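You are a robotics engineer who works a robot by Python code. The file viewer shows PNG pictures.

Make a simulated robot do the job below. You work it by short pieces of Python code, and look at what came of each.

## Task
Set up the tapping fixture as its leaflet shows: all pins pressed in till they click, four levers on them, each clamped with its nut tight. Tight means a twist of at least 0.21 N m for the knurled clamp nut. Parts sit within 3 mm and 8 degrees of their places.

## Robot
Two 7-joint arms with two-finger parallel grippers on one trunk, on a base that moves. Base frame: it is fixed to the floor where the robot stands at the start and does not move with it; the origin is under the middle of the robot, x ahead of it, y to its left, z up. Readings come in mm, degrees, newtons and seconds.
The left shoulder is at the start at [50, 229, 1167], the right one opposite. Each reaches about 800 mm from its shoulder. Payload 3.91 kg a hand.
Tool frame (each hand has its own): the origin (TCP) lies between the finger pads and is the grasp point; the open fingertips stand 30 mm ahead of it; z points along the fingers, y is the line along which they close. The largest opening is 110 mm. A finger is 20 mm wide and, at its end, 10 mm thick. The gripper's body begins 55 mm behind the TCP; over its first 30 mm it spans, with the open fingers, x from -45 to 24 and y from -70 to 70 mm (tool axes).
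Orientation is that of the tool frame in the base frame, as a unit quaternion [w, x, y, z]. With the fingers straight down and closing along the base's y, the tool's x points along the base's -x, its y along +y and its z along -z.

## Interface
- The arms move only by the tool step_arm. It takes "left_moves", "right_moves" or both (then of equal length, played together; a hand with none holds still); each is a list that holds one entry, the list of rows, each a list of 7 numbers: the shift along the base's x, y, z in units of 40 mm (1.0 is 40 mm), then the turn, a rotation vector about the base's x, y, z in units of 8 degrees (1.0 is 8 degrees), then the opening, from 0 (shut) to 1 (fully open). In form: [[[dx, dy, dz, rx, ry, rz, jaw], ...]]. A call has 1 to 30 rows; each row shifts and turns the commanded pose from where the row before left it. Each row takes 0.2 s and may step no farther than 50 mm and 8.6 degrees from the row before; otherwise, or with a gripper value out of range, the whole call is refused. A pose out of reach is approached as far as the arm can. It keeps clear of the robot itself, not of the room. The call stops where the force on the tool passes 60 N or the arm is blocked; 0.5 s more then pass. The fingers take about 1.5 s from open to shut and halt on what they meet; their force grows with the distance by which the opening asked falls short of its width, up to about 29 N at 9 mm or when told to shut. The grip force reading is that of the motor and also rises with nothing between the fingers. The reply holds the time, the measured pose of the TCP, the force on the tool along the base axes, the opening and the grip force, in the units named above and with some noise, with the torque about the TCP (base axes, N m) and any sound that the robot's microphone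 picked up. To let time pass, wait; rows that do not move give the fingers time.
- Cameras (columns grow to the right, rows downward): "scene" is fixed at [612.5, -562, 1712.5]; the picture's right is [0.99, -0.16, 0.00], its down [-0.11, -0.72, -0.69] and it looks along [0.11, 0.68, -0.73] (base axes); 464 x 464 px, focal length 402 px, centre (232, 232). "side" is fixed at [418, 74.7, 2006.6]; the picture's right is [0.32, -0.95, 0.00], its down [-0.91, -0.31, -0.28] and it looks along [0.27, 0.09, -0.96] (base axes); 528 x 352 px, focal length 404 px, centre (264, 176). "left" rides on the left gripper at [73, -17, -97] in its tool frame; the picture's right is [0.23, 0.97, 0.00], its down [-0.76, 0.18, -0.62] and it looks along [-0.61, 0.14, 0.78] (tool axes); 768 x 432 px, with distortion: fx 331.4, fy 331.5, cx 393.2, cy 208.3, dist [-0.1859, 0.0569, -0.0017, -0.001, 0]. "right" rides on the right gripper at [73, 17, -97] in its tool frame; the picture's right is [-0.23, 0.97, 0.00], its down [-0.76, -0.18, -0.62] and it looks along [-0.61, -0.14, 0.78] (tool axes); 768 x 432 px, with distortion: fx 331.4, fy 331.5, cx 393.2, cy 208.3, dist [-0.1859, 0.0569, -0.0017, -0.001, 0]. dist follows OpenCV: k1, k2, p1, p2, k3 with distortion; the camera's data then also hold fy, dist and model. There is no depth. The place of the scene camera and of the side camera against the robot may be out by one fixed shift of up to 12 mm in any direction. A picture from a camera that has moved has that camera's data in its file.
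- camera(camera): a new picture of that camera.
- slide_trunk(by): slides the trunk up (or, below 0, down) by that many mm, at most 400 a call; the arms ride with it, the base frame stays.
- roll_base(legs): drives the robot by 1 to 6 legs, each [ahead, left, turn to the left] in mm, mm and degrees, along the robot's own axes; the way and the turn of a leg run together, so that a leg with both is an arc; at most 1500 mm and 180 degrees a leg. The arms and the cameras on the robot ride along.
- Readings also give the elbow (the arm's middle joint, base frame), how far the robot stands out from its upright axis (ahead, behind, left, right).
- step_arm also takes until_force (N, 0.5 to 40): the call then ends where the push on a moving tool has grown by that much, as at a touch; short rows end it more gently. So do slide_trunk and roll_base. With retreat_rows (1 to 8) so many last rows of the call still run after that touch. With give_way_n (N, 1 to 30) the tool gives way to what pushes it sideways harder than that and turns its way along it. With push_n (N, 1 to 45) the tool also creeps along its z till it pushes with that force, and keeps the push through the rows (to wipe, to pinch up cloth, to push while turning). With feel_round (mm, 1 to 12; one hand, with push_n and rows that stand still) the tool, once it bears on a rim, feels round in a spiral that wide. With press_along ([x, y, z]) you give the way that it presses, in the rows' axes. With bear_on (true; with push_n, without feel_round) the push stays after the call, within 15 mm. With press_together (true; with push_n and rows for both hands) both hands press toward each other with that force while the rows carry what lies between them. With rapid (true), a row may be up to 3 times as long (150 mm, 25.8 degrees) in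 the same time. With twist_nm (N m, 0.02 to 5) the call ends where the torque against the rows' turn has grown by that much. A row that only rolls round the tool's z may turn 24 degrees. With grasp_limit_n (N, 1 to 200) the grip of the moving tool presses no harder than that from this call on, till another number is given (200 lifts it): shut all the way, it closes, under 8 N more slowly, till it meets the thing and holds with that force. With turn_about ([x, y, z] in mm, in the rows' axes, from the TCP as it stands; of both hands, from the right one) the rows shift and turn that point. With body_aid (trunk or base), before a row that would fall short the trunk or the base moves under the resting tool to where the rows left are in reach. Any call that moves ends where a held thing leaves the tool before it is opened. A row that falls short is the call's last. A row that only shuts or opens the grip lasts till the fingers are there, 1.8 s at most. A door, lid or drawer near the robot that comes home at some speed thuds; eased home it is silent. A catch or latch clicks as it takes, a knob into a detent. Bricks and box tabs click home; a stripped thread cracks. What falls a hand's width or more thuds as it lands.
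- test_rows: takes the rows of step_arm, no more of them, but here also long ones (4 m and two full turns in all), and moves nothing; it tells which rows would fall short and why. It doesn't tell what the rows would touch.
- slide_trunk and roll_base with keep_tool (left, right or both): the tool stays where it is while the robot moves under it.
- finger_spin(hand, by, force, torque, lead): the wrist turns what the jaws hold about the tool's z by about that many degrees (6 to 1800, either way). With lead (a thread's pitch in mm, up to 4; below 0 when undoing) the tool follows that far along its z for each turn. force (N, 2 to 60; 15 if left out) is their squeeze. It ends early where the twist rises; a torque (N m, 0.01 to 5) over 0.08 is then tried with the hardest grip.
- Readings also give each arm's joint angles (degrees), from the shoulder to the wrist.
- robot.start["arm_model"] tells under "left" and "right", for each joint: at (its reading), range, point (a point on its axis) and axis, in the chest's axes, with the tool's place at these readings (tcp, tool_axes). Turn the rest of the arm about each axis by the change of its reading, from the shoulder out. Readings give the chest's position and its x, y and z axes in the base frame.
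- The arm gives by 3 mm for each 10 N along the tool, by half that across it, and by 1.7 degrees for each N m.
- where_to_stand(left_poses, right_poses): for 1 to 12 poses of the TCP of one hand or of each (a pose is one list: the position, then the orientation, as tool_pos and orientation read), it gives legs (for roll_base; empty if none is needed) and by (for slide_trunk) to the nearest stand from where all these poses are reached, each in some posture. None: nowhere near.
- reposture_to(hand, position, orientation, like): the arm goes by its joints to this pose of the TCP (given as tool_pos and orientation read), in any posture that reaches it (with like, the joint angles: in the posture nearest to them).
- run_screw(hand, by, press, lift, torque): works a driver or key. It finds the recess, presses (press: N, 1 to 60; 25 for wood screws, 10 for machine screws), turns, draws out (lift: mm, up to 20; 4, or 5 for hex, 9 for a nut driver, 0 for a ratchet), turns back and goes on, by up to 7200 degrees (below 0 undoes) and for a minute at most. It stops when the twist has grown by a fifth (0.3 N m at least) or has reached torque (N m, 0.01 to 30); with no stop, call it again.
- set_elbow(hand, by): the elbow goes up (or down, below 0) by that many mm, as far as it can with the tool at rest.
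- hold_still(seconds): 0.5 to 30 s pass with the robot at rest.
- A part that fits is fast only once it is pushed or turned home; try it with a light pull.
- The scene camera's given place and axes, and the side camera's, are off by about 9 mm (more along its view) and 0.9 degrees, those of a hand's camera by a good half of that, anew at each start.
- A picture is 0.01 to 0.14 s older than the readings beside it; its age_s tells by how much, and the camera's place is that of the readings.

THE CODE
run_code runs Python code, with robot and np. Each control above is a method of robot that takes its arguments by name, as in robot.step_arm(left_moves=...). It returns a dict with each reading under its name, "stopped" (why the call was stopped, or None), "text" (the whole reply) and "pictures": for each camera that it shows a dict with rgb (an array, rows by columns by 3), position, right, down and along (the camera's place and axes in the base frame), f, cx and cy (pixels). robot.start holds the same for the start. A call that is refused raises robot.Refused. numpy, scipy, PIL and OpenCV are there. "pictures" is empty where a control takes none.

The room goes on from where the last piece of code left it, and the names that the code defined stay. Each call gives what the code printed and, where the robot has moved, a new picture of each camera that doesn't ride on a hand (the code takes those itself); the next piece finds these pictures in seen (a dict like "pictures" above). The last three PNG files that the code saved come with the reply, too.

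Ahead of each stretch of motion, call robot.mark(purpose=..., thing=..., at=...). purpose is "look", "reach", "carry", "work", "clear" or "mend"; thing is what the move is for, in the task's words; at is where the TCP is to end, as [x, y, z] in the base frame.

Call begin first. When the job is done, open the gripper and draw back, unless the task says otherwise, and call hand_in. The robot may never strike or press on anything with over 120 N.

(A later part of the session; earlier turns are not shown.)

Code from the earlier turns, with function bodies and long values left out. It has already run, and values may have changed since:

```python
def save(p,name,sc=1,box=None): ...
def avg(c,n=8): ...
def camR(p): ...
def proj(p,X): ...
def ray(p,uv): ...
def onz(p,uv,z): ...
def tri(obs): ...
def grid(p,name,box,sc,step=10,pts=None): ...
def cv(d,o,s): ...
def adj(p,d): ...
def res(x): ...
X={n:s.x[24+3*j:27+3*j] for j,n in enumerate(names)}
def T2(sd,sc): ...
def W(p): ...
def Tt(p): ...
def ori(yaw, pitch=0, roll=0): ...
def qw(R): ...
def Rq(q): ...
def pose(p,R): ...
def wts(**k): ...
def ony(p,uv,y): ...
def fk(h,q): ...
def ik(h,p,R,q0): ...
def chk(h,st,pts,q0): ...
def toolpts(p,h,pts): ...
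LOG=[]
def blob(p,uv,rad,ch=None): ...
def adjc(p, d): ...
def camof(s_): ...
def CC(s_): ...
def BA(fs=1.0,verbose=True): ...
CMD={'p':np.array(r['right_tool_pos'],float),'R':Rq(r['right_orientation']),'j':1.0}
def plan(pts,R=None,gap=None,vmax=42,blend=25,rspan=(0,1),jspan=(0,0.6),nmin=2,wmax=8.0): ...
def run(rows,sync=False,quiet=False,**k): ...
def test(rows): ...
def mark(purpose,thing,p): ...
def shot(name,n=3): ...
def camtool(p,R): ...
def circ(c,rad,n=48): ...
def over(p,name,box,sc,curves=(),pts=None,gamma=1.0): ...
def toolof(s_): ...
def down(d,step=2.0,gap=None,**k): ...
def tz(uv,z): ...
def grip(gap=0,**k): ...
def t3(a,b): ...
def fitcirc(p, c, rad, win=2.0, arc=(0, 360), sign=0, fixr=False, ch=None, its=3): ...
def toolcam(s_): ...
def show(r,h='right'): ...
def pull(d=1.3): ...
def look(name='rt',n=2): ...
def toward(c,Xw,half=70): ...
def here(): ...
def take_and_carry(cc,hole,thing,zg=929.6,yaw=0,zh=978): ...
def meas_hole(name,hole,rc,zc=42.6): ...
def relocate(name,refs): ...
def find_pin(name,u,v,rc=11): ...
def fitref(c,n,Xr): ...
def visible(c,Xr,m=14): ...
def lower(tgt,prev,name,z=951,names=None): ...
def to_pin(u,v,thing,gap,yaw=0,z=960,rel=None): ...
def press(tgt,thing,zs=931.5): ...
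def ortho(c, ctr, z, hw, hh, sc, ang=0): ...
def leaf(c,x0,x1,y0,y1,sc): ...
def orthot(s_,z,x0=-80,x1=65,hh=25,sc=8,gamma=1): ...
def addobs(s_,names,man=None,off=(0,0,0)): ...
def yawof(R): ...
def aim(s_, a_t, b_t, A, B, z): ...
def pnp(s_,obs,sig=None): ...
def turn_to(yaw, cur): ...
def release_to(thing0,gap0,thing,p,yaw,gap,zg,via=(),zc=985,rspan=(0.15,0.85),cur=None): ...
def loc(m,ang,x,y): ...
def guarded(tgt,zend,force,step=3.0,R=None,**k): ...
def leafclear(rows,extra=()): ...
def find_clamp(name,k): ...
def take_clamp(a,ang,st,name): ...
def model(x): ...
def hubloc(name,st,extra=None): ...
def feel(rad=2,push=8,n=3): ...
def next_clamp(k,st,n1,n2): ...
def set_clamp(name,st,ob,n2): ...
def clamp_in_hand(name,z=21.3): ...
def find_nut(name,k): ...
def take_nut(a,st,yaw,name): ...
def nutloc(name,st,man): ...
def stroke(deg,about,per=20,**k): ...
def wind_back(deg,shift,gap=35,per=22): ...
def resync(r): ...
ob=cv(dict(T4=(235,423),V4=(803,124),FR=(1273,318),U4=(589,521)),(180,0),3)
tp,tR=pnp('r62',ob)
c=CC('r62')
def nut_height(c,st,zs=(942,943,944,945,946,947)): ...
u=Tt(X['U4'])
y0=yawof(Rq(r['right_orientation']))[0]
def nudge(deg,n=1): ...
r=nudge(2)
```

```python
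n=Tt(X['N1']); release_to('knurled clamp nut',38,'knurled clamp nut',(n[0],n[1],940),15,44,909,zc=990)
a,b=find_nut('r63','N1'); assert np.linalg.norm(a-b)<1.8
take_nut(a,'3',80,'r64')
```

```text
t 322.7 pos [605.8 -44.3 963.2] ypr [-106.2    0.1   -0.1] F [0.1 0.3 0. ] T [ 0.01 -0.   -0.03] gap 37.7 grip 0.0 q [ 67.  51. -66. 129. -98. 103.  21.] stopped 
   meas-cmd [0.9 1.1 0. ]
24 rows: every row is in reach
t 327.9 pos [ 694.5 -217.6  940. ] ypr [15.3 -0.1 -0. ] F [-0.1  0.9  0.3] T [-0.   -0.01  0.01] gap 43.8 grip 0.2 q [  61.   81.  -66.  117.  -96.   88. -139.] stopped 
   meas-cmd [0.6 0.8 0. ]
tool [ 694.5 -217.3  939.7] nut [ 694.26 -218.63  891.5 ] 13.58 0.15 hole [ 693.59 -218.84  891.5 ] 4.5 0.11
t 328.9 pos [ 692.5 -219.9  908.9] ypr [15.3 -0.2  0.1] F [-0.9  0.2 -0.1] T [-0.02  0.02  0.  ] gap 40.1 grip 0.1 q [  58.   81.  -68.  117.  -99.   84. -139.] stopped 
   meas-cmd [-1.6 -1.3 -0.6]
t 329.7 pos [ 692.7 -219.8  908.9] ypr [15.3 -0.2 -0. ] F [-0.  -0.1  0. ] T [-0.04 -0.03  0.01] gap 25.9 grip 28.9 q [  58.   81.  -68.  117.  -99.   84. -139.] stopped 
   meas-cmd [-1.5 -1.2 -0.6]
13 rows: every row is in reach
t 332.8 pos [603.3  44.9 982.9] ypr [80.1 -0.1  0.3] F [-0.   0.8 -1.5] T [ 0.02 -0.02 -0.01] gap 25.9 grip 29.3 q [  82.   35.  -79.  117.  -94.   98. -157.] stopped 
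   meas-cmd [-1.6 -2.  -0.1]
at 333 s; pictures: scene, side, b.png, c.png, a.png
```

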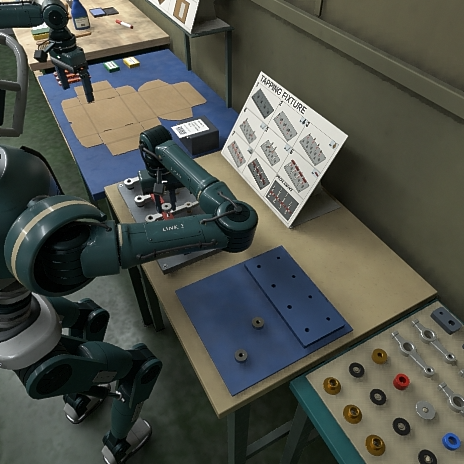

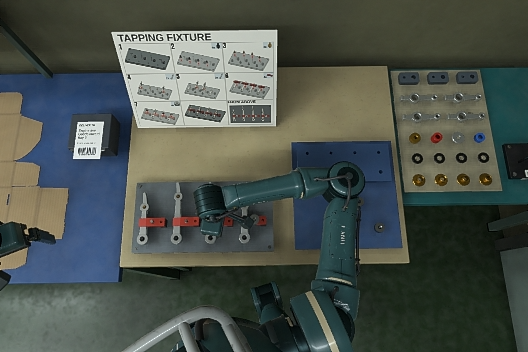

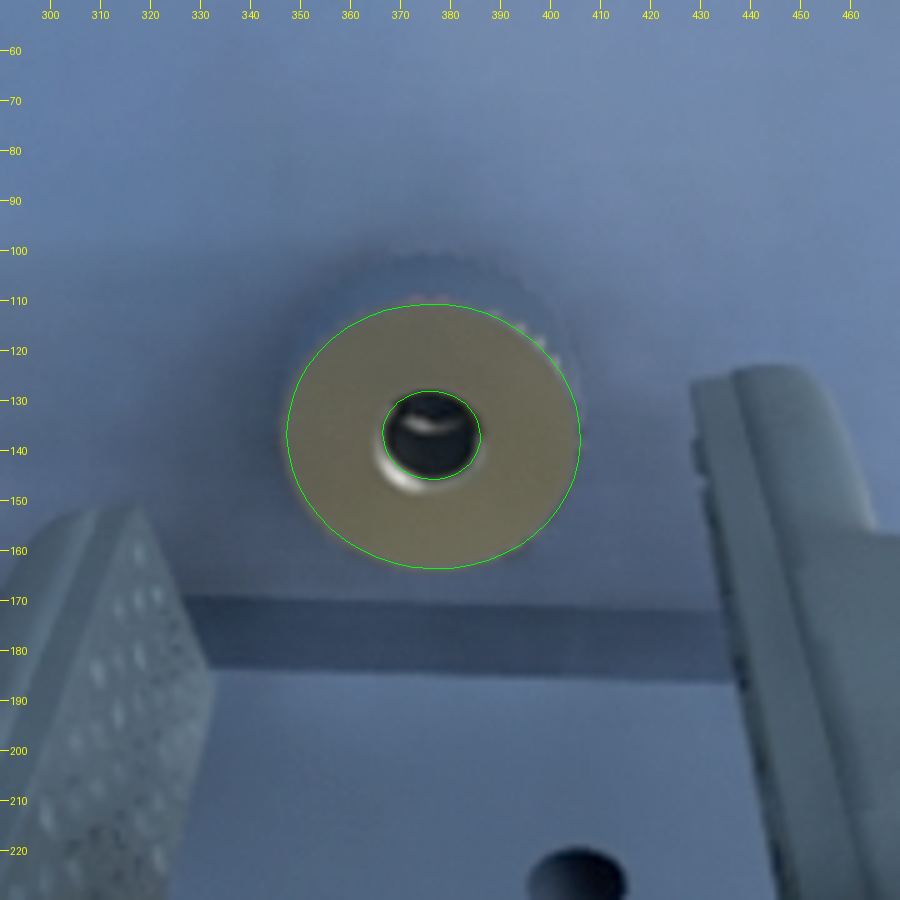

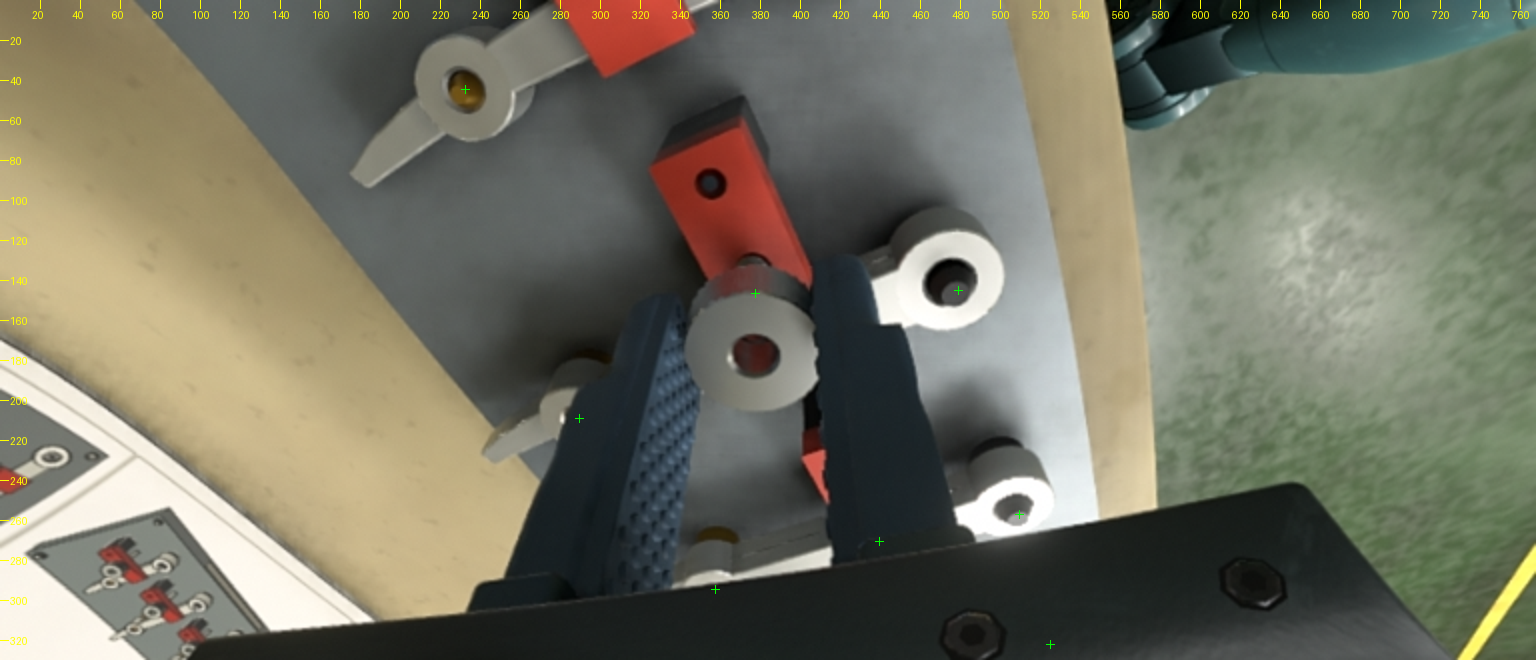

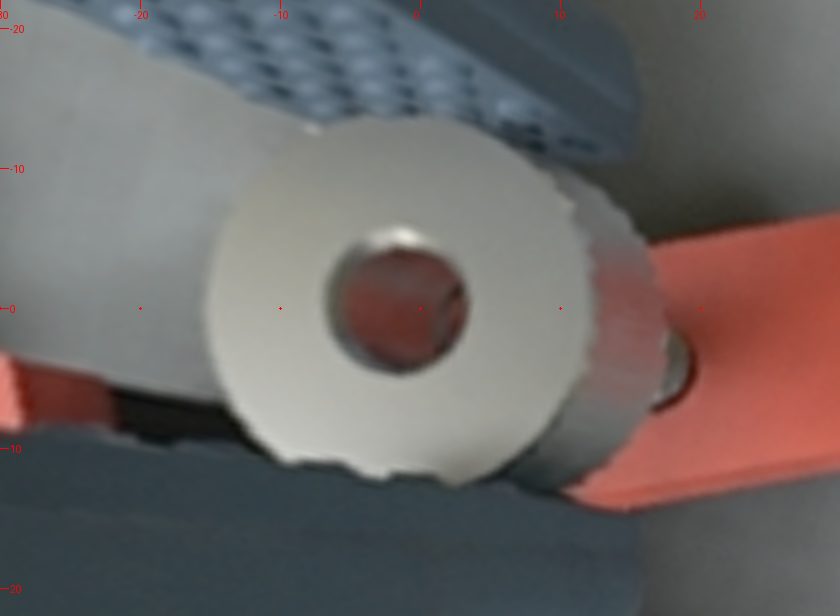

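```python
def set_nut(name,st,man,nx):
    tp,tR=nutloc(name,st,man); CMD['p']=tp.copy(); tgt=Tt(X['U'+st]-tR.apply([nx,-0.2,30])); print(tgt); assert np.linalg.norm(tgt[:2]-here()[:2])<5
    mark('work','knurled clamp nut',(tgt[0],tgt[1],962))
    r=guarded(tgt,960,5,step=2.5)
    if r['right_tool_pos'][2]>969.5: r=feel(2.5,6)
    return 963.5<r['right_tool_pos'][2]<969.5
nx=-1.2; ok=set_nut('r64','3',dict(T3=(953,293),T2=(1017,517),V4=(465,93)),nx)
def where(name,st):
    c=look(name); ob={}
    for n,rad,kw in(('H'+st,14.5,dict(sign=-1,arc=tuple(np.array(toward(c,X['H'+st],70))+210))),('E'+st,3.55,dict(sign=1,ch=(1,0,0)))):
        if n[0]=='E' or visible(c,X[n],25):
            cc,rr,e=fitcirc(c,X[n],rad,win=2.5,**kw)
            if e<0.15 and abs(rr-rad)<0.4: ob[n]=proj(c,cc)[0]
    tp,tR=pnp(name,ob) if ob else toolof(name); print('stud in tool',np.round(tR.inv().apply(X['U'+st]-tp),2)); return tp
if ok:
    r=stroke(315,[nx,0,0],per=21,push_n=4,twist_nm=0.15); tp=where('r65','3')
    grid(CC('r65'),'c.png',(100,0,700,300),2.5,20,pts=proj(CC('r65'),[X[n] for n in X if n[0] in 'UFTVE']))
```

```text
H3 [-1.09 -0.64  0.  ] 14.53 0.06
E3 [-0.7   0.12  0.  ] 3.55 0.04
pnp [603.11  45.96 982.6 ] [80.03 -0.12  0.31] {'T3': [1.0, -0.1], 'T2': [-0.2, -0.5], 'V4': [-0.4, -0.1], 'H3': [-0.1, -0.5], 'E3': [0.0, 1.1]}
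[604.41040171  45.54153447 970.29253124]
t 334.6 pos [605.3  45.5 972.9] ypr [79.9 -0.1  0.1] F [-0.1 -2.6  1.4] T [-0.09  0.05  0.  ] gap 25.9 grip 29.0 q [  81.   35.  -80.  117.  -95.   98. -158.] stopped stopped in row 7 (right hand): the force on the tool changed by as much as was asked; the 
   meas-cmd [ 0.9 -0.  12.9]
t 337.4 pos [604.5  45.8 964.9] ypr [79.9 -0.1  0.5] F [-0.4 -2.   3.6] T [0.01 0.02 0.05] gap 25.9 grip 29.3 q [  80.   35.  -80.  117.  -96.   97. -158.] stopped stopped in row 3 (right hand): it sank and bears again, or is held from two sides; the com
   extra {'the right tool went since the first touch': [0.2, -1.0, -6.5]}
   meas-cmd [ 0.1  0.3 -8. ]
['chest position: [203.9, 74.2, 1163.5]', 'chest axes: [[0.7536, 0.6573, 0.0], [-0.6573, 0.7536, 0.0], [0.0, 0.0, 1.0]]', 'stopped in row 3 (right hand): it sank and bears again, or is held from two sides; the commanded pose is now the measured one']
t 341.0 pos [605.1  44.  964.9] ypr [124.8   0.3   0.5] F [ 0.1 -0.   3.2] T [-0.01  0.01  0.02] gap 25.9 grip 29.1 q [  66.   31.  -64.  117. -104.  109.  155.] stopped 
pnp [606.03  46.04 965.22] [124.56   0.18   0.47] {'E3': [-0.1, 0.1]}
stud in tool [-1.11  0.54 24.93]
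at 341 s; pictures: scene, side, c.png
```

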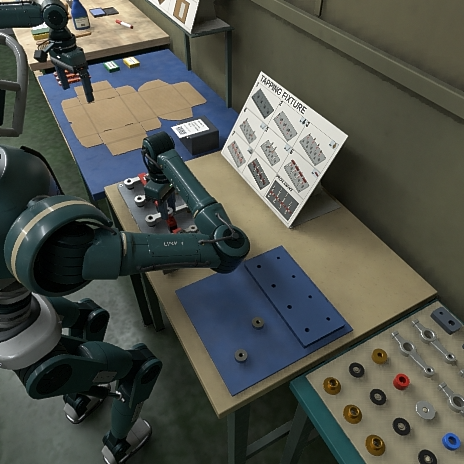

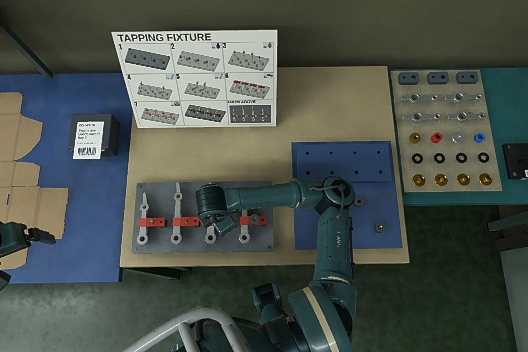

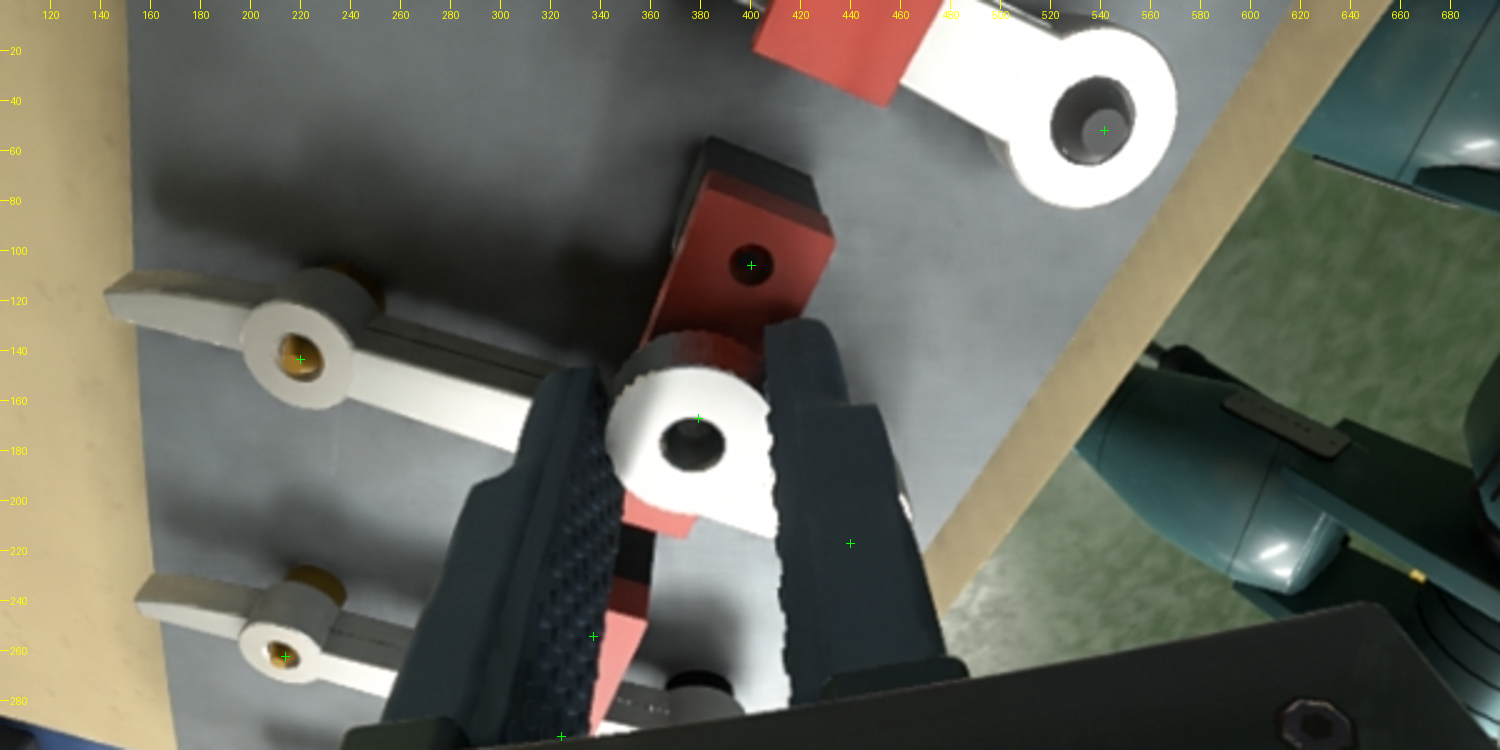

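```python
print(LOG[-1]['right_elbow'])
def turn(deg,per=21,**k):
    n=int(np.ceil(deg/per)); R=CMD['R']; p=CMD['p'].copy(); ax=R.apply([0,0,1.]); q0=LOG[-1]['right_joint angles'][6]
    r=run([[0,0,-1.25*deg/360/n/40]+[float(x) for x in ax*deg/n/8]+[CMD['j']]]*n,**k)
    d=r['right_joint angles'][6]-q0
    if r['stopped']: CMD['R']=ori(yawof(Rq(r['right_orientation']))[0]); CMD['p']=p+[0,0,-1.25*d/360]
    return r,d
def run_down(st,tp,total=315):
    CMD['p']=tp.copy(); F=np.array(LOG[-1]['right_contact_force']); sh=np.r_[(X['U'+st]-tp)[:2]+0.1*F[:2],966.5-tp[2]+0.3*F[2]]
    for i in range(6):
        wind_back(315,sh,per=22.5); sh=np.zeros(3)
        grip(0,grasp_limit_n=11)
        r,d=turn(315,per=21 if total<1200 else 13,twist_nm=0.12); total+=d; print('total',round(total),'elbow z',r['right_elbow'][2])
        if r['stopped'] or 'heard' in r: break
    return r,total
r,total=run_down('3',tp)
c=look('r66',3); grid(c,'c.png',(100,0,700,300),2.5,20,pts=proj(c,[X[n] for n in X if n[0] in 'UFTVE']))
```

```text
[678.2, -10.5, 1059.1]
t 341.6 pos [605.2  45.2 964.2] ypr [125.1   0.1   0.4] F [-0.1 -0.2  0.9] T [-0.   -0.03 -0.02] gap 35.0 grip 0.0 q [  66.   31.  -65.  117. -104.  109.  154.] stopped 
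   meas-cmd [-0.9 -0.9 -1. ]
t 344.9 pos [603.   44.9 965.7] ypr [80.4 -0.2  0.5] F [-0.4 -0.9  0.3] T [ 0.02  0.02 -0.03] gap 35.0 grip 0.1 q [  83.   35.  -84.  117.  -94.   94. -158.] stopped 
   meas-cmd [-1.8 -2.  -1.8]
t 346.2 pos [603.5  44.8 965.8] ypr [79.9 -0.3  0.6] F [ 0.1  0.1 -0.2] T [ 0.02  0.02 -0.01] gap 27.0 grip 9.2 q [  83.   35.  -84.  117.  -94.   94. -158.] stopped 
   meas-cmd [-1.4 -2.  -1.7]
t 349.6 pos [606.5  45.8 964.6] ypr [124.8   0.2   0.7] F [0.3 0.5 0.7] T [ 0.02 -0.06 -0.02] gap 27.2 grip 8.8 q [ 74.  34. -74. 117. -99. 101. 156.] stopped 
   meas-cmd [ 1.6 -1.1 -1.8]
total 629 elbow z 1097.9
t 350.2 pos [606.3  45.3 964.5] ypr [124.8   0.2   0.7] F [-0.1  0.4  0.2] T [-0.    0.02 -0.01] gap 34.8 grip 0.2 q [ 74.  34. -75. 117. -99. 101. 156.] stopped 
   meas-cmd [ 1.4 -1.6 -1.9]
t 353.5 pos [603.6  46.  965.1] ypr [80.3 -0.2  0.6] F [-0.6  0.3  0.5] T [ 0.02 -0.03  0.01] gap 34.8 grip 0.1 q [  83.   35.  -84.  117.  -94.   94. -158.] stopped 
   meas-cmd [-1.3 -0.8 -1.3]
t 354.8 pos [605.6  44.4 965.1] ypr [79.9 -0.1  0.5] F [ 0.1 -0.1 -0.2] T [ 0.    0.01 -0.06] gap 27.5 grip 8.8 q [  83.   35.  -84.  117.  -94.   94. -158.] stopped 
   meas-cmd [ 0.7 -2.5 -1.3]
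t 358.2 pos [604.9  45.9 963.8] ypr [124.8   0.1   0.8] F [ 1.7 -1.4  2.9] T [-0.03 -0.08  0.01] gap 27.5 grip 8.7 q [ 75.  34. -75. 117. -98. 100. 157.] stopped 
   meas-cmd [ 0.  -1.  -1.5]
total 943 elbow z 1098.2
t 358.8 pos [603.4  45.7 962.5] ypr [124.7   0.4   0.3] F [ 0.6 -0.4  1.1] T [ 0.03  0.01 -0.02] gap 34.6 grip 0.0 q [ 75.  34. -75. 117. -98. 101. 157.] stopped 
   meas-cmd [-1.5 -1.1 -2.8]
t 362.1 pos [604.9  44.3 962.4] ypr [80.2 -0.   0.7] F [-0.1  0.9  0.4] T [-0.01  0.   -0.01] gap 34.6 grip 0.2 q [  83.   36.  -84.  117.  -95.   93. -158.] stopped 
   meas-cmd [-0.  -2.5 -2.9]
t 363.2 pos [604.6  44.5 962.5] ypr [80.2 -0.3  0.4] F [ 0.1 -0.1  0. ] T [ 0.02 -0.01 -0.02] gap 27.3 grip 8.4 q [  83.   35.  -84.  117.  -95.   94. -158.] stopped 
   meas-cmd [-0.3 -2.3 -2.8]
t 366.9 pos [604.9  47.7 962.4] ypr [125.1   0.2   0.7] F [-1.8  4.7  1.3] T [0.19 0.08 0.04] gap 26.3 grip 9.2 q [ 74.  34. -75. 117. -99. 100. 156.] stopped 
   meas-cmd [ 0.   0.8 -1.8]
total 1257 elbow z 1098.2
t 367.8 pos [604.1  45.7 961. ] ypr [125.2   0.4   0.9] F [ 0.1 -0.3  0.3] T [0.01 0.02 0.02] gap 35.5 grip 0.0 q [ 74.  34. -75. 117. -99. 100. 156.] stopped 
   meas-cmd [-0.8 -1.2 -3.2]
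t 371.0 pos [603.8  45.1 960.6] ypr [80.1 -0.1  0.6] F [ 0.2  0.2 -0.3] T [-0.   -0.01  0.02] gap 35.5 grip 0.0 q [  83.   35.  -84.  117.  -95.   93. -158.] stopped 
   meas-cmd [-1.1 -1.7 -3.6]
t 372.3 pos [604.3  45.1 960.5] ypr [80.1 -0.1  0.6] F [ 0.3 -0.1  0. ] T [-0.01  0.01  0.03] gap 27.0 grip 8.2 q [  83.   35.  -84.  117.  -95.   93. -158.] stopped 
   meas-cmd [-0.6 -1.8 -3.7]
t 376.3 pos [603.9  44.9 960.3] ypr [-124.     0.4   -0.3] F [-1.1 -1.6  0.6] T [-0.03 -0.05 -0.03] gap 27.5 grip 9.8 q [ 78.  34. -79. 116. -97.  98.  46.] stopped stopped in row 18 (right hand): the torque grew by the amount asked; the commanded pose is
   meas-cmd [-1.  -2.  -2.8]
total 1461 elbow z 1113.5
at 376 s; pictures: scene, side, c.png
```

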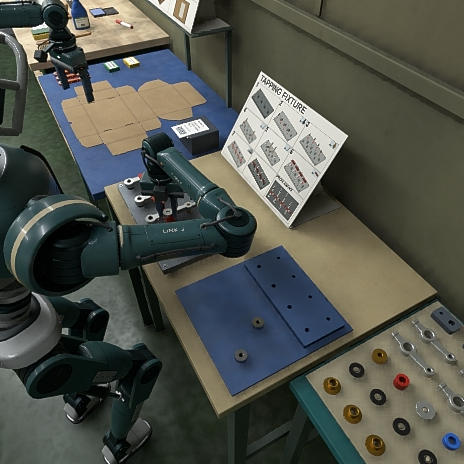

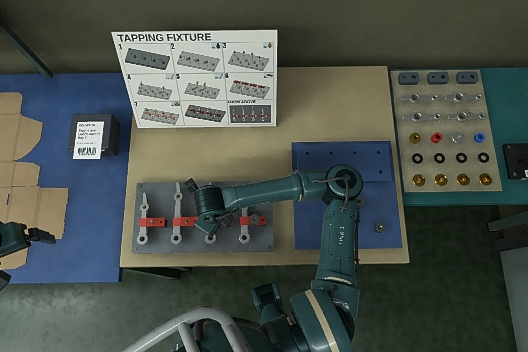

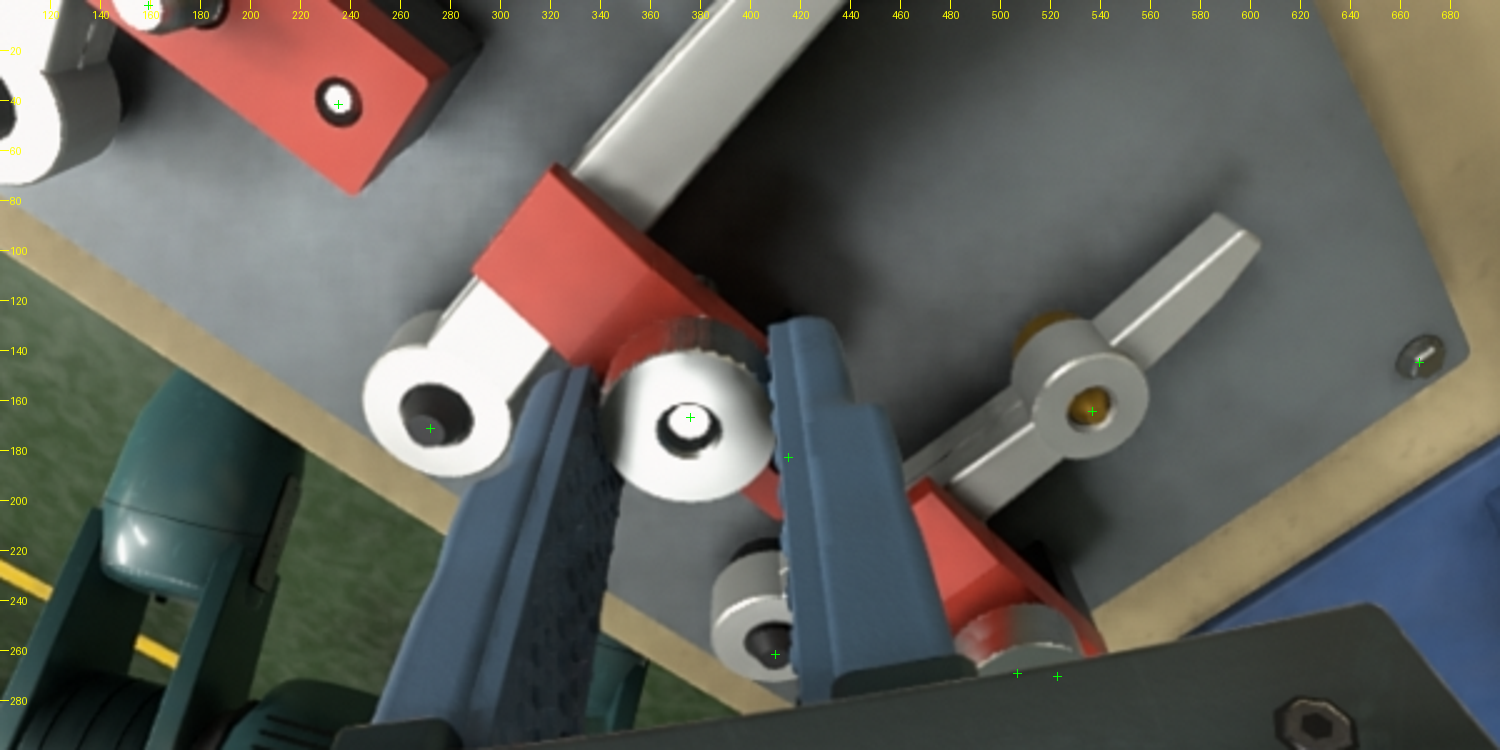

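```python
def snug(goal=0.28,first=2.0):
    r=grip(0,grasp_limit_n=200); tot=0; d=first
    for i in range(14):
        r=nudge(d); tot+=d; T=r['right_torque'][2]
        if T>=goal or 'heard' in r: break
        d=4.0 if T<0.12 else 2.5
    print('snug',tot,T); return T
T=snug()
```

```text
t 376.8 pos [603.9  44.9 960.3] ypr [-123.6    0.4   -0.5] F [-0.6 -2.5  0.3] T [ 0.    0.03 -0.02] gap 27.1 grip 28.1 q [ 78.  34. -79. 116. -97.  98.  45.] stopped 
   meas-cmd [-0.6 -1.1 -1.8]
t 377.3 pos [603.9  44.9 960.3] ypr [-125.3    0.3   -0.5] F [-1.6 -2.6  0.2] T [-0.07 -0.02  0.1 ] gap 27.1 grip 27.7 q [ 78.  34. -79. 116. -97.  98.  47.] stopped 
   meas-cmd [-0.6 -1.1 -1.8]
t 378.0 pos [603.8  45.  960.3] ypr [-129.4    0.4   -0.6] F [-1.4 -4.1  0.3] T [-0.1   0.02  0.14] gap 27.1 grip 27.8 q [ 78.  34. -79. 116. -97.  98.  51.] stopped 
   meas-cmd [-0.6 -1.  -1.8]
t 378.6 pos [603.9  45.1 960.3] ypr [-131.7    0.6   -0.5] F [-2.2 -4.7  0.1] T [-0.07  0.05  0.15] gap 27.1 grip 27.5 q [ 78.  34. -79. 116. -97.  99.  53.] stopped 
   meas-cmd [-0.6 -0.9 -1.8]
t 379.1 pos [604.1  45.3 960.3] ypr [-134.3    0.5   -0.5] F [-1.5 -5.   0.4] T [-0.18  0.07  0.14] gap 27.1 grip 27.8 q [ 78.  34. -79. 116. -97.  99.  56.] stopped 
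   meas-cmd [-0.4 -0.7 -1.8]
t 379.6 pos [604.2  45.5 960.3] ypr [-136.8    0.3   -0.3] F [-1.2 -2.8  0.4] T [-0.04  0.06  0.14] gap 27.1 grip 28.0 q [ 77.  34. -79. 116. -97.  98.  58.] stopped 
   meas-cmd [-0.2 -0.5 -1.8]
t 380.1 pos [604.6  46.5 960.8] ypr [-139.2    0.4   -0.4] F [-0.8 -2.4  0.4] T [-0.01  0.01  0.08] gap 27.0 grip 26.8 q [ 77.  34. -79. 116. -97.  99.  61.] stopped 
   meas-cmd [ 0.1  0.5 -1.3]
t 380.8 pos [604.7  46.6 960.8] ypr [-143.7    0.4   -0.3] F [1.1 2.6 0. ] T [-0.05 -0.01 -0.08] gap 26.5 grip 26.0 q [ 77.  34. -78. 116. -97.  99.  65.] stopped 
   meas-cmd [ 0.3  0.6 -1.3]
t 381.4 pos [605.3  45.2 961.4] ypr [-147.6    0.2   -0.3] F [ 1.5 -0.   0. ] T [-0.   -0.03  0.03] gap 26.2 grip 25.3 q [ 77.  34. -78. 116. -98.  99.  69.] stopped 
   meas-cmd [ 0.8 -0.8 -0.7]
t 382.0 pos [605.2  45.2 961.4] ypr [-151.4    0.3   -0.1] F [0.2 0.2 0.5] T [0.   0.   0.22] gap 26.1 grip 25.5 q [ 77.  34. -78. 116. -98.  99.  73.] stopped 
   meas-cmd [ 0.7 -0.9 -0.7]
t 382.4 pos [605.1  45.2 961.4] ypr [-153.8    0.3   -0.1] F [ 2.  -0.4  0. ] T [ 0.04 -0.03  0.14] gap 26.1 grip 24.1 q [ 77.  34. -78. 116. -98.  99.  75.] stopped 
   meas-cmd [ 0.6 -0.8 -0.7]
t 382.9 pos [605.   45.1 961.4] ypr [-156.     0.2   -0.1] F [1.2 0.1 0.1] T [-0.04  0.    0.24] gap 26.1 grip 25.3 q [ 76.  34. -78. 116. -98.  99.  78.] stopped 
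   meas-cmd [ 0.5 -0.9 -0.7]
t 383.5 pos [604.9  45.2 961.4] ypr [-158.7    0.3   -0.2] F [-0.2  0.3  0.1] T [-0.02  0.01  0.3 ] gap 26.1 grip 24.7 q [ 76.  34. -78. 116. -98.  99.  80.] stopped 
   meas-cmd [ 0.4 -0.8 -0.7]
snug 35.5 0.3
at 383 s; pictures: scene, side
```

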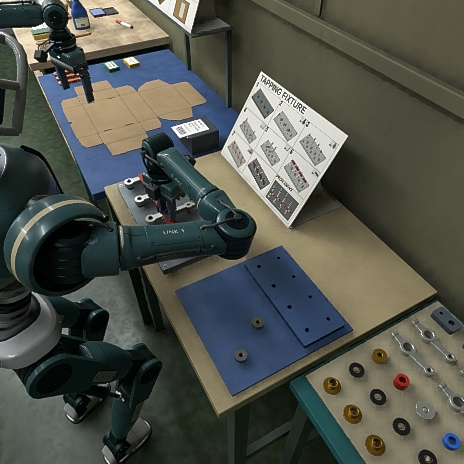

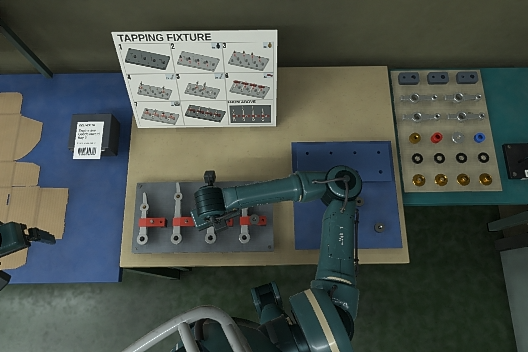

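```python
for i in range(2): r=robot.hold_still(seconds=0.5); show(r)
```

```text
t 384.0 pos [604.9  45.2 961.4] ypr [-159.     0.2   -0.2] F [-0.1  0.2 -0.1] T [-0.01  0.03  0.18] gap 25.8 grip 24.5 q [ 76.  34. -78. 116. -98.  99.  81.] stopped 
t 384.5 pos [604.9  45.2 961.4] ypr [-159.1    0.3   -0.1] F [-0.1  0.   0. ] T [0.09 0.   0.11] gap 25.8 grip 24.4 q [ 76.  34. -78. 116. -98.  99.  81.] stopped
at 384 s; pictures: scene, side
```

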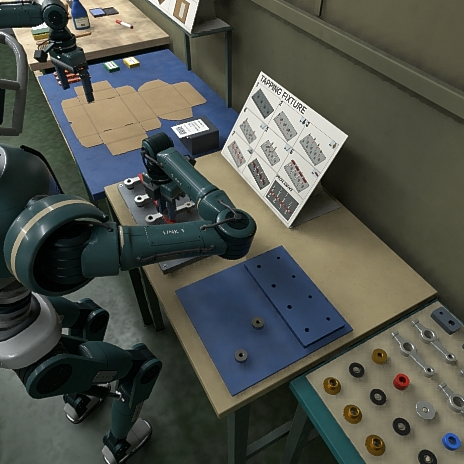

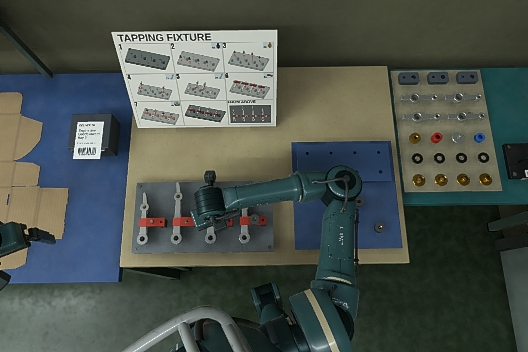

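```python
n=Tt(X['N2']); CMD['R']=ori(yawof(Rq(r['right_orientation']))[0]); CMD['R']=Rq(r['right_orientation'])
release_to('knurled clamp nut',38,'knurled clamp nut',(n[0],n[1],940),0,44,909,zc=990,rspan=(0.07,0.93))
a,b=find_nut('r67','N2'); assert np.linalg.norm(a-b)<1.8
take_nut(a,'2',80,'r68')
```

```text
t 385.0 pos [604.9  45.2 961.4] ypr [-159.1    0.3   -0.1] F [-0.2  0.2  0.3] T [-0.01  0.01 -0.03] gap 37.9 grip 0.1 q [ 76.  34. -78. 116. -98.  99.  81.] stopped 
   meas-cmd [ 0.4 -0.8 -0.7]
26 rows: every row is in reach
t 390.7 pos [ 662.8 -341.5  940.4] ypr [-0.5 -0.   0.2] F [ 0.4 -0.9 -0.3] T [ 0.02 -0.02 -0.01] gap 44.1 grip 0.0 q [  68.  103.  -79.  118.  -90.   79. -144.] stopped 
   meas-cmd [1.  1.  0.4]
tool [ 662.2 -341.3  940. ] nut [ 661.58 -342.2   891.5 ] 13.38 0.08 hole [ 660.72 -342.06  891.5 ] 4.47 0.09
t 391.6 pos [ 662.9 -341.3  909.7] ypr [-0.5 -0.   0.2] F [-0.  -1.3  0.6] T [0.02 0.02 0.03] gap 40.0 grip 0.1 q [  66.  102.  -82.  116.  -92.   73. -144.] stopped 
   meas-cmd [1.5 0.9 0.2]
t 392.3 pos [ 662.9 -341.3  909.6] ypr [-0.5 -0.   0.2] F [ 0.2 -0.1  0. ] T [-0.   -0.01  0.01] gap 26.7 grip 29.7 q [  66.  102.  -82.  116.  -92.   73. -144.] stopped 
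   meas-cmd [1.5 0.9 0.1]
16 rows: every row is in reach
t 395.9 pos [603.1 139.9 981.7] ypr [80.1  0.1  0.1] F [-0.5  0.2 -0.5] T [0.03 0.03 0.01] gap 26.7 grip 29.3 q [  84.   17.  -82.  100.  -95.   97. -157.] stopped 
   meas-cmd [-1.7  0.8 -1.3]
at 396 s; pictures: scene, side, b.png, c.png, a.png
```

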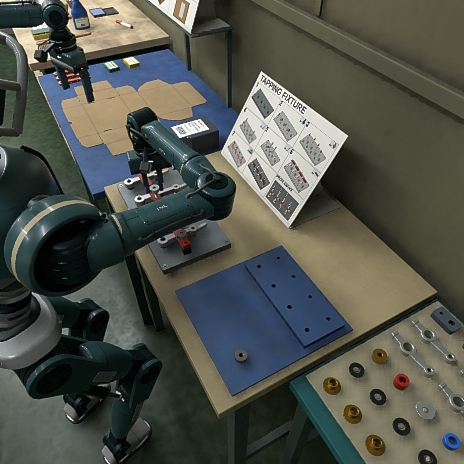

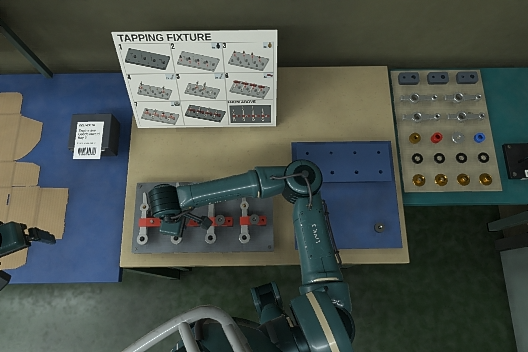

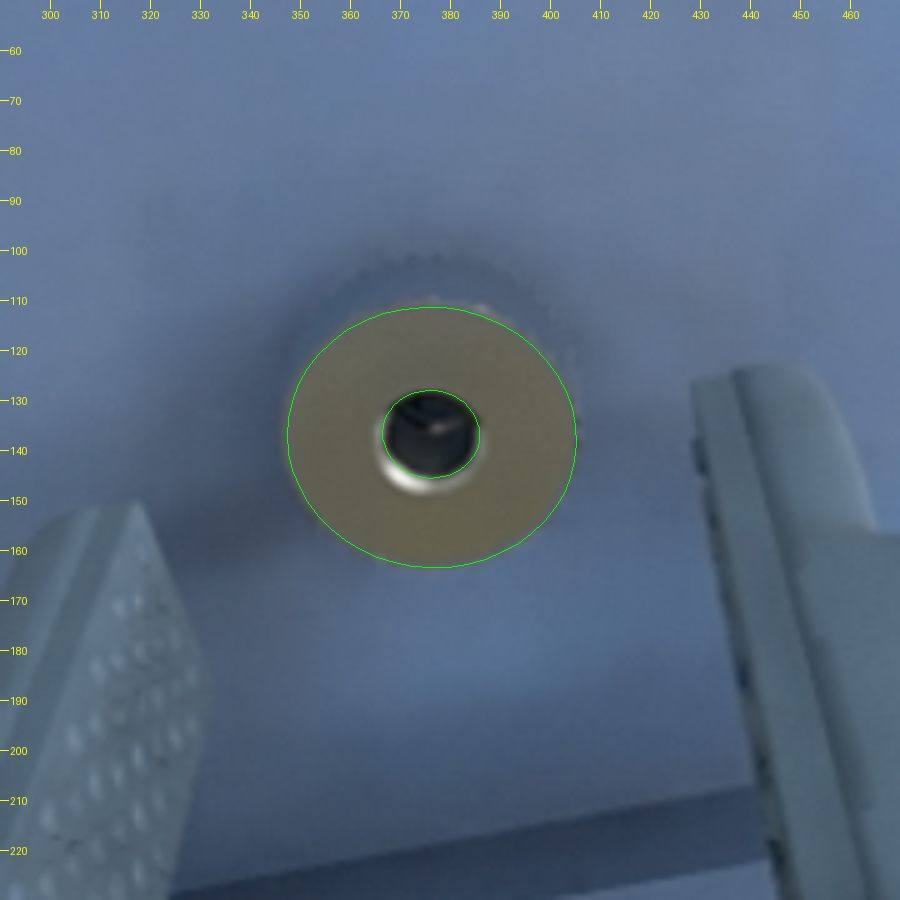

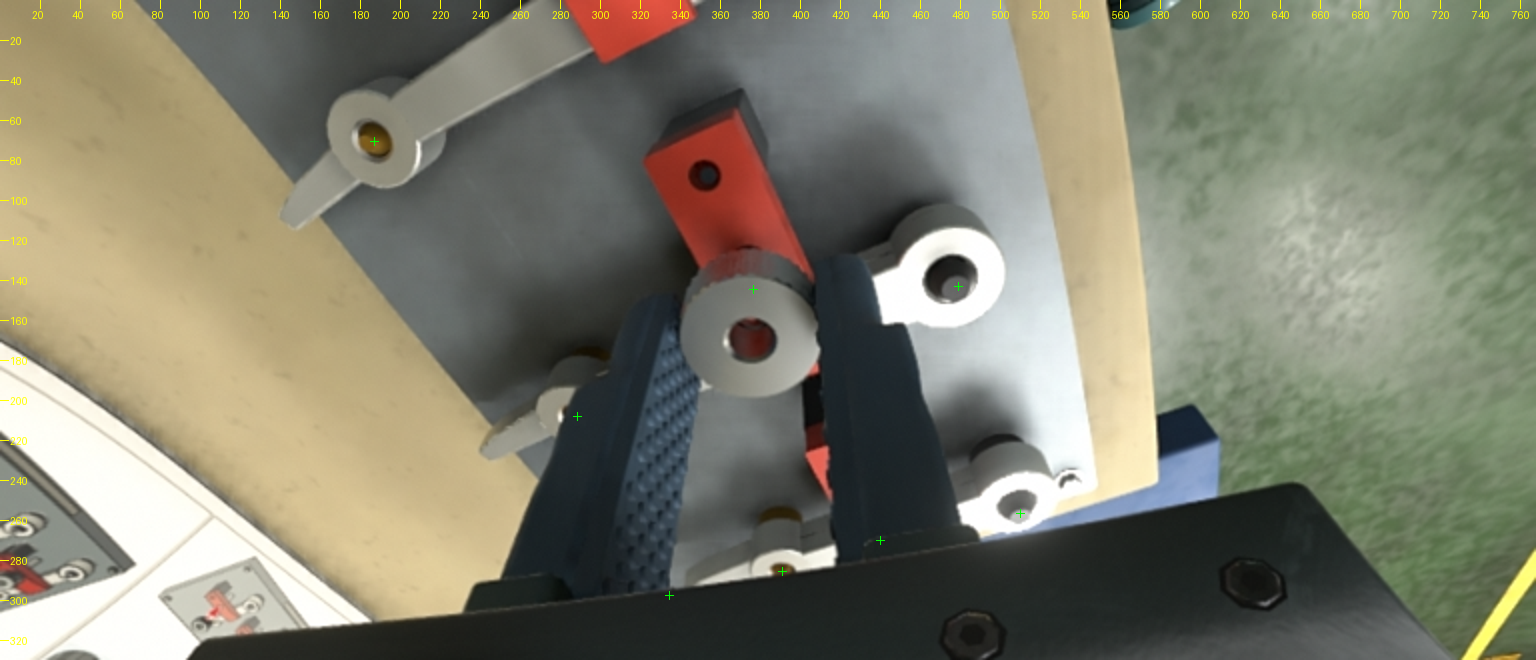

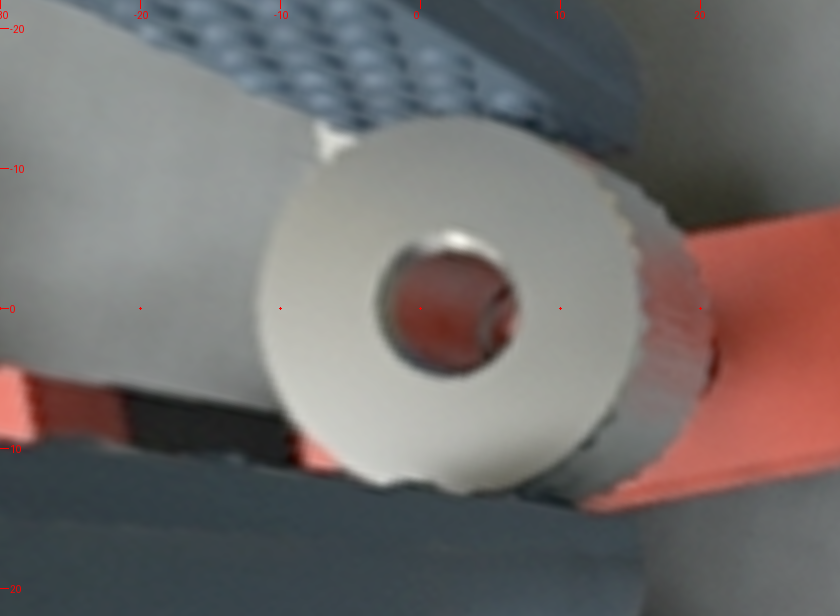

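```python
def final_turn(degs,twist=0.27):
    R=CMD['R']; p=CMD['p'].copy(); ax=R.apply([0,0,1.]); q0=LOG[-1]['right_joint angles'][6]
    r=run([[0,0,-1.25*d/360/40]+[float(x) for x in ax*d/8]+[CMD['j']] for d in degs],twist_nm=twist)
    d=r['right_joint angles'][6]-q0
    if r['stopped']: CMD['p']=p+[0,0,-1.25*d/360]
    print('turned',d); return r,d
def run_down(st,tp,total=315):
    CMD['p']=tp.copy(); F=np.array(LOG[-1]['right_contact_force']); sh=np.r_[(X['U'+st]-tp)[:2]+0.1*F[:2],967.5-tp[2]+0.3*F[2]]
    for i in range(4):
        wind_back(315,sh,per=22.5); sh=np.zeros(3)
        if i<3:
            grip(0,grasp_limit_n=14); r,d=turn(315,twist_nm=0.15)
        else:
            grip(0,grasp_limit_n=200); r,d=final_turn([20]*6+[15,10]+[5]*22)
        total+=d; print('total',round(total))
        if r['stopped'] or 'heard' in r: break
    return r,total
nx=2.0; ok=set_nut('r68','2',dict(T2=(955,288),T1=(1020,516),V3=(374,142)),nx)
if ok:
    r=stroke(315,[nx,0,0],per=21,push_n=4,twist_nm=0.15); tp=where('r69','2')
    if not r['stopped']: r,total=run_down('2',tp)
c=look('r70',3); grid(c,'c.png',(100,0,700,300),2.5,20,pts=proj(c,[X[n] for n in X if n[0] in 'UFTVE']))
```

```text
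H2 [-0.99 -0.95  0.  ] 14.61 0.07
E2 [-1.19  1.28  0.  ] 3.57 0.03
pnp [603.44 140.16 981.86] [79.85 -0.07  0.04] {'T2': [0.2, 0.0], 'T1': [-0.7, -0.6], 'V3': [-1.2, 0.1], 'H2': [-0.0, -1.5], 'E2': [1.9, 2.0]}
[604.92240678 141.06956573 970.30142326]
t 398.2 pos [604.5 140.1 967. ] ypr [80.1  0.1  0.1] F [-1.3  1.   0.2] T [0.03 0.04 0.  ] gap 26.7 grip 28.8 q [  83.   18.  -83.  100.  -96.   96. -157.] stopped stopped in row 9 (right hand): the force on the tool changed by as much as was asked; the 
   meas-cmd [-0.5 -1.   7. ]
t 401.8 pos [603.4 139.6 966. ] ypr [125.1  -0.2   0. ] F [-1.7  2.7  1.8] T [-0.06  0.05  0.  ] gap 26.7 grip 29.1 q [  70.   14.  -68.  100. -108.  109.  155.] stopped 
pnp [603.31 141.18 966.39] [124.87  -0.07   0.16] {'E2': [0.0, 0.1]}
stud in tool [ 2.62  0.04 26.08]
t 402.8 pos [603.6 139.5 965.9] ypr [125.1  -0.1   0.1] F [0.2 0.1 0.1] T [-0.01  0.04 -0.01] gap 35.2 grip 0.1 q [  70.   14.  -68.  100. -108.  109.  155.] stopped 
   meas-cmd [ 0.3 -1.7 -0.5]
t 406.1 pos [606.4 135.3 967. ] ypr [79.9 -0.1  0.1] F [-0.4  0.5 -0.3] T [-0.01  0.03  0.  ] gap 35.2 grip 0.0 q [  86.   18.  -87.  100.  -94.   92. -157.] stopped 
   meas-cmd [ 1.7 -4.  -1. ]
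t 407.0 pos [605.3 137.4 966.4] ypr [80.1  0.1  0.2] F [-1.4  0.5  0.3] T [0.02 0.06 0.01] gap 26.3 grip 13.0 q [  86.   18.  -87.  100.  -93.   92. -157.] stopped 
   meas-cmd [ 0.7 -1.9 -1.6]
t 410.5 pos [605.2 137.5 965.1] ypr [124.4   0.    0.3] F [-0.2  5.8  2.1] T [-0.04  0.04  0.05] gap 26.1 grip 12.4 q [  78.   18.  -78.  100. -100.   99.  158.] stopped 
   meas-cmd [ 0.6 -1.9 -1.8]
total 630
t 411.4 pos [605.3 137.3 965. ] ypr [124.3   0.    0.3] F [-0.2 -0.1  0.2] T [-0.   -0.01  0.  ] gap 35.4 grip 0.1 q [  78.   18.  -78.  100. -100.   99.  158.] stopped 
   meas-cmd [ 0.6 -2.  -1.9]
t 414.8 pos [605.7 136.7 963.5] ypr [79.7  0.1  0.2] F [1.  0.2 0.7] T [ 0.01 -0.03  0.04] gap 35.4 grip 0.1 q [  86.   18.  -88.  100.  -93.   92. -157.] stopped 
   meas-cmd [ 1.  -2.7 -3.4]
t 415.7 pos [604.7 137.6 963.9] ypr [80.2 -0.1  0.1] F [-1.3  0.2  0.3] T [0.04 0.09 0.03] gap 27.0 grip 13.8 q [  86.   18.  -88.  100.  -93.   92. -157.] stopped 
   meas-cmd [ 0.1 -1.7 -3. ]
t 419.3 pos [605.7 137.3 962.3] ypr [124.6   0.1   0.1] F [-2.1  1.7  0.4] T [0.05 0.15 0.01] gap 26.9 grip 12.6 q [  78.   17.  -78.  100. -100.  100.  157.] stopped 
   meas-cmd [ 1.1 -2.1 -3.6]
total 944
t 419.8 pos [606.4 137.8 961.7] ypr [124.8   0.2  -0. ] F [-1.1  0.6  0.1] T [-0.   -0.03  0.  ] gap 34.6 grip 0.0 q [  78.   17.  -78.  100. -100.  100.  157.] stopped 
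   meas-cmd [ 1.8 -1.6 -4.2]
t 423.2 pos [605.4 137.5 962.8] ypr [79.9  0.2 -0.1] F [-0.9  0.4  0. ] T [-0.    0.02  0.  ] gap 34.6 grip 0.0 q [  86.   18.  -88.  100.  -93.   92. -157.] stopped 
   meas-cmd [ 0.8 -1.9 -3.1]
t 423.9 pos [604.8 137.4 963.1] ypr [80.1  0.2  0.4] F [-1.1  0.2 -0.1] T [0.01 0.02 0.  ] gap 27.1 grip 13.8 q [  86.   18.  -88.  100.  -93.   92. -157.] stopped 
   meas-cmd [ 0.1 -1.9 -2.8]
t 427.3 pos [605.5 136.9 961.1] ypr [125.1   0.3   0.2] F [-4.8  1.4  3.6] T [0.05 0.07 0.  ] gap 27.1 grip 13.4 q [ 78.  17. -79. 100. -99.  99. 157.] stopped 
   meas-cmd [ 0.8 -2.4 -3.7]
total 1258
t 428.3 pos [606.3 137.4 961.4] ypr [124.8   0.3   0. ] F [-0.3  0.4 -0.4] T [ 0.01 -0.01  0.  ] gap 35.3 grip 0.0 q [ 78.  18. -79. 100. -99.  99. 157.] stopped 
   meas-cmd [ 1.6 -2.  -3.4]
t 431.6 pos [605.7 135.4 960.6] ypr [80.1 -0.   0.2] F [0.3 0.2 0.2] T [-0.01  0.    0.02] gap 35.3 grip 0.2 q [  86.   19.  -88.  100.  -93.   91. -157.] stopped 
   meas-cmd [ 1.1 -4.  -4.2]
t 432.1 pos [604.1 135.7 960.1] ypr [80.1  0.1  0.2] F [-0.8  0.2  0. ] T [-0.02  0.05  0.02] gap 26.9 grip 29.0 q [  86.   18.  -88.  100.  -93.   91. -157.] stopped 
   meas-cmd [-0.6 -3.6 -4.7]
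t 437.6 pos [605.6 138.9 959.7] ypr [-138.1    0.1   -0. ] F [-1.9  0.5 -0.2] T [ 0.   -0.05 -0.13] gap 26.0 grip 28.7 q [ 81.  18. -82. 100. -97.  96.  61.] stopped stopped in row 24 (right hand): the torque grew by the amount asked; the commanded pose is
   meas-cmd [ 1.  -0.5 -4.2]
turned 217.7
total 1476
at 438 s; pictures: scene, side, c.png
```

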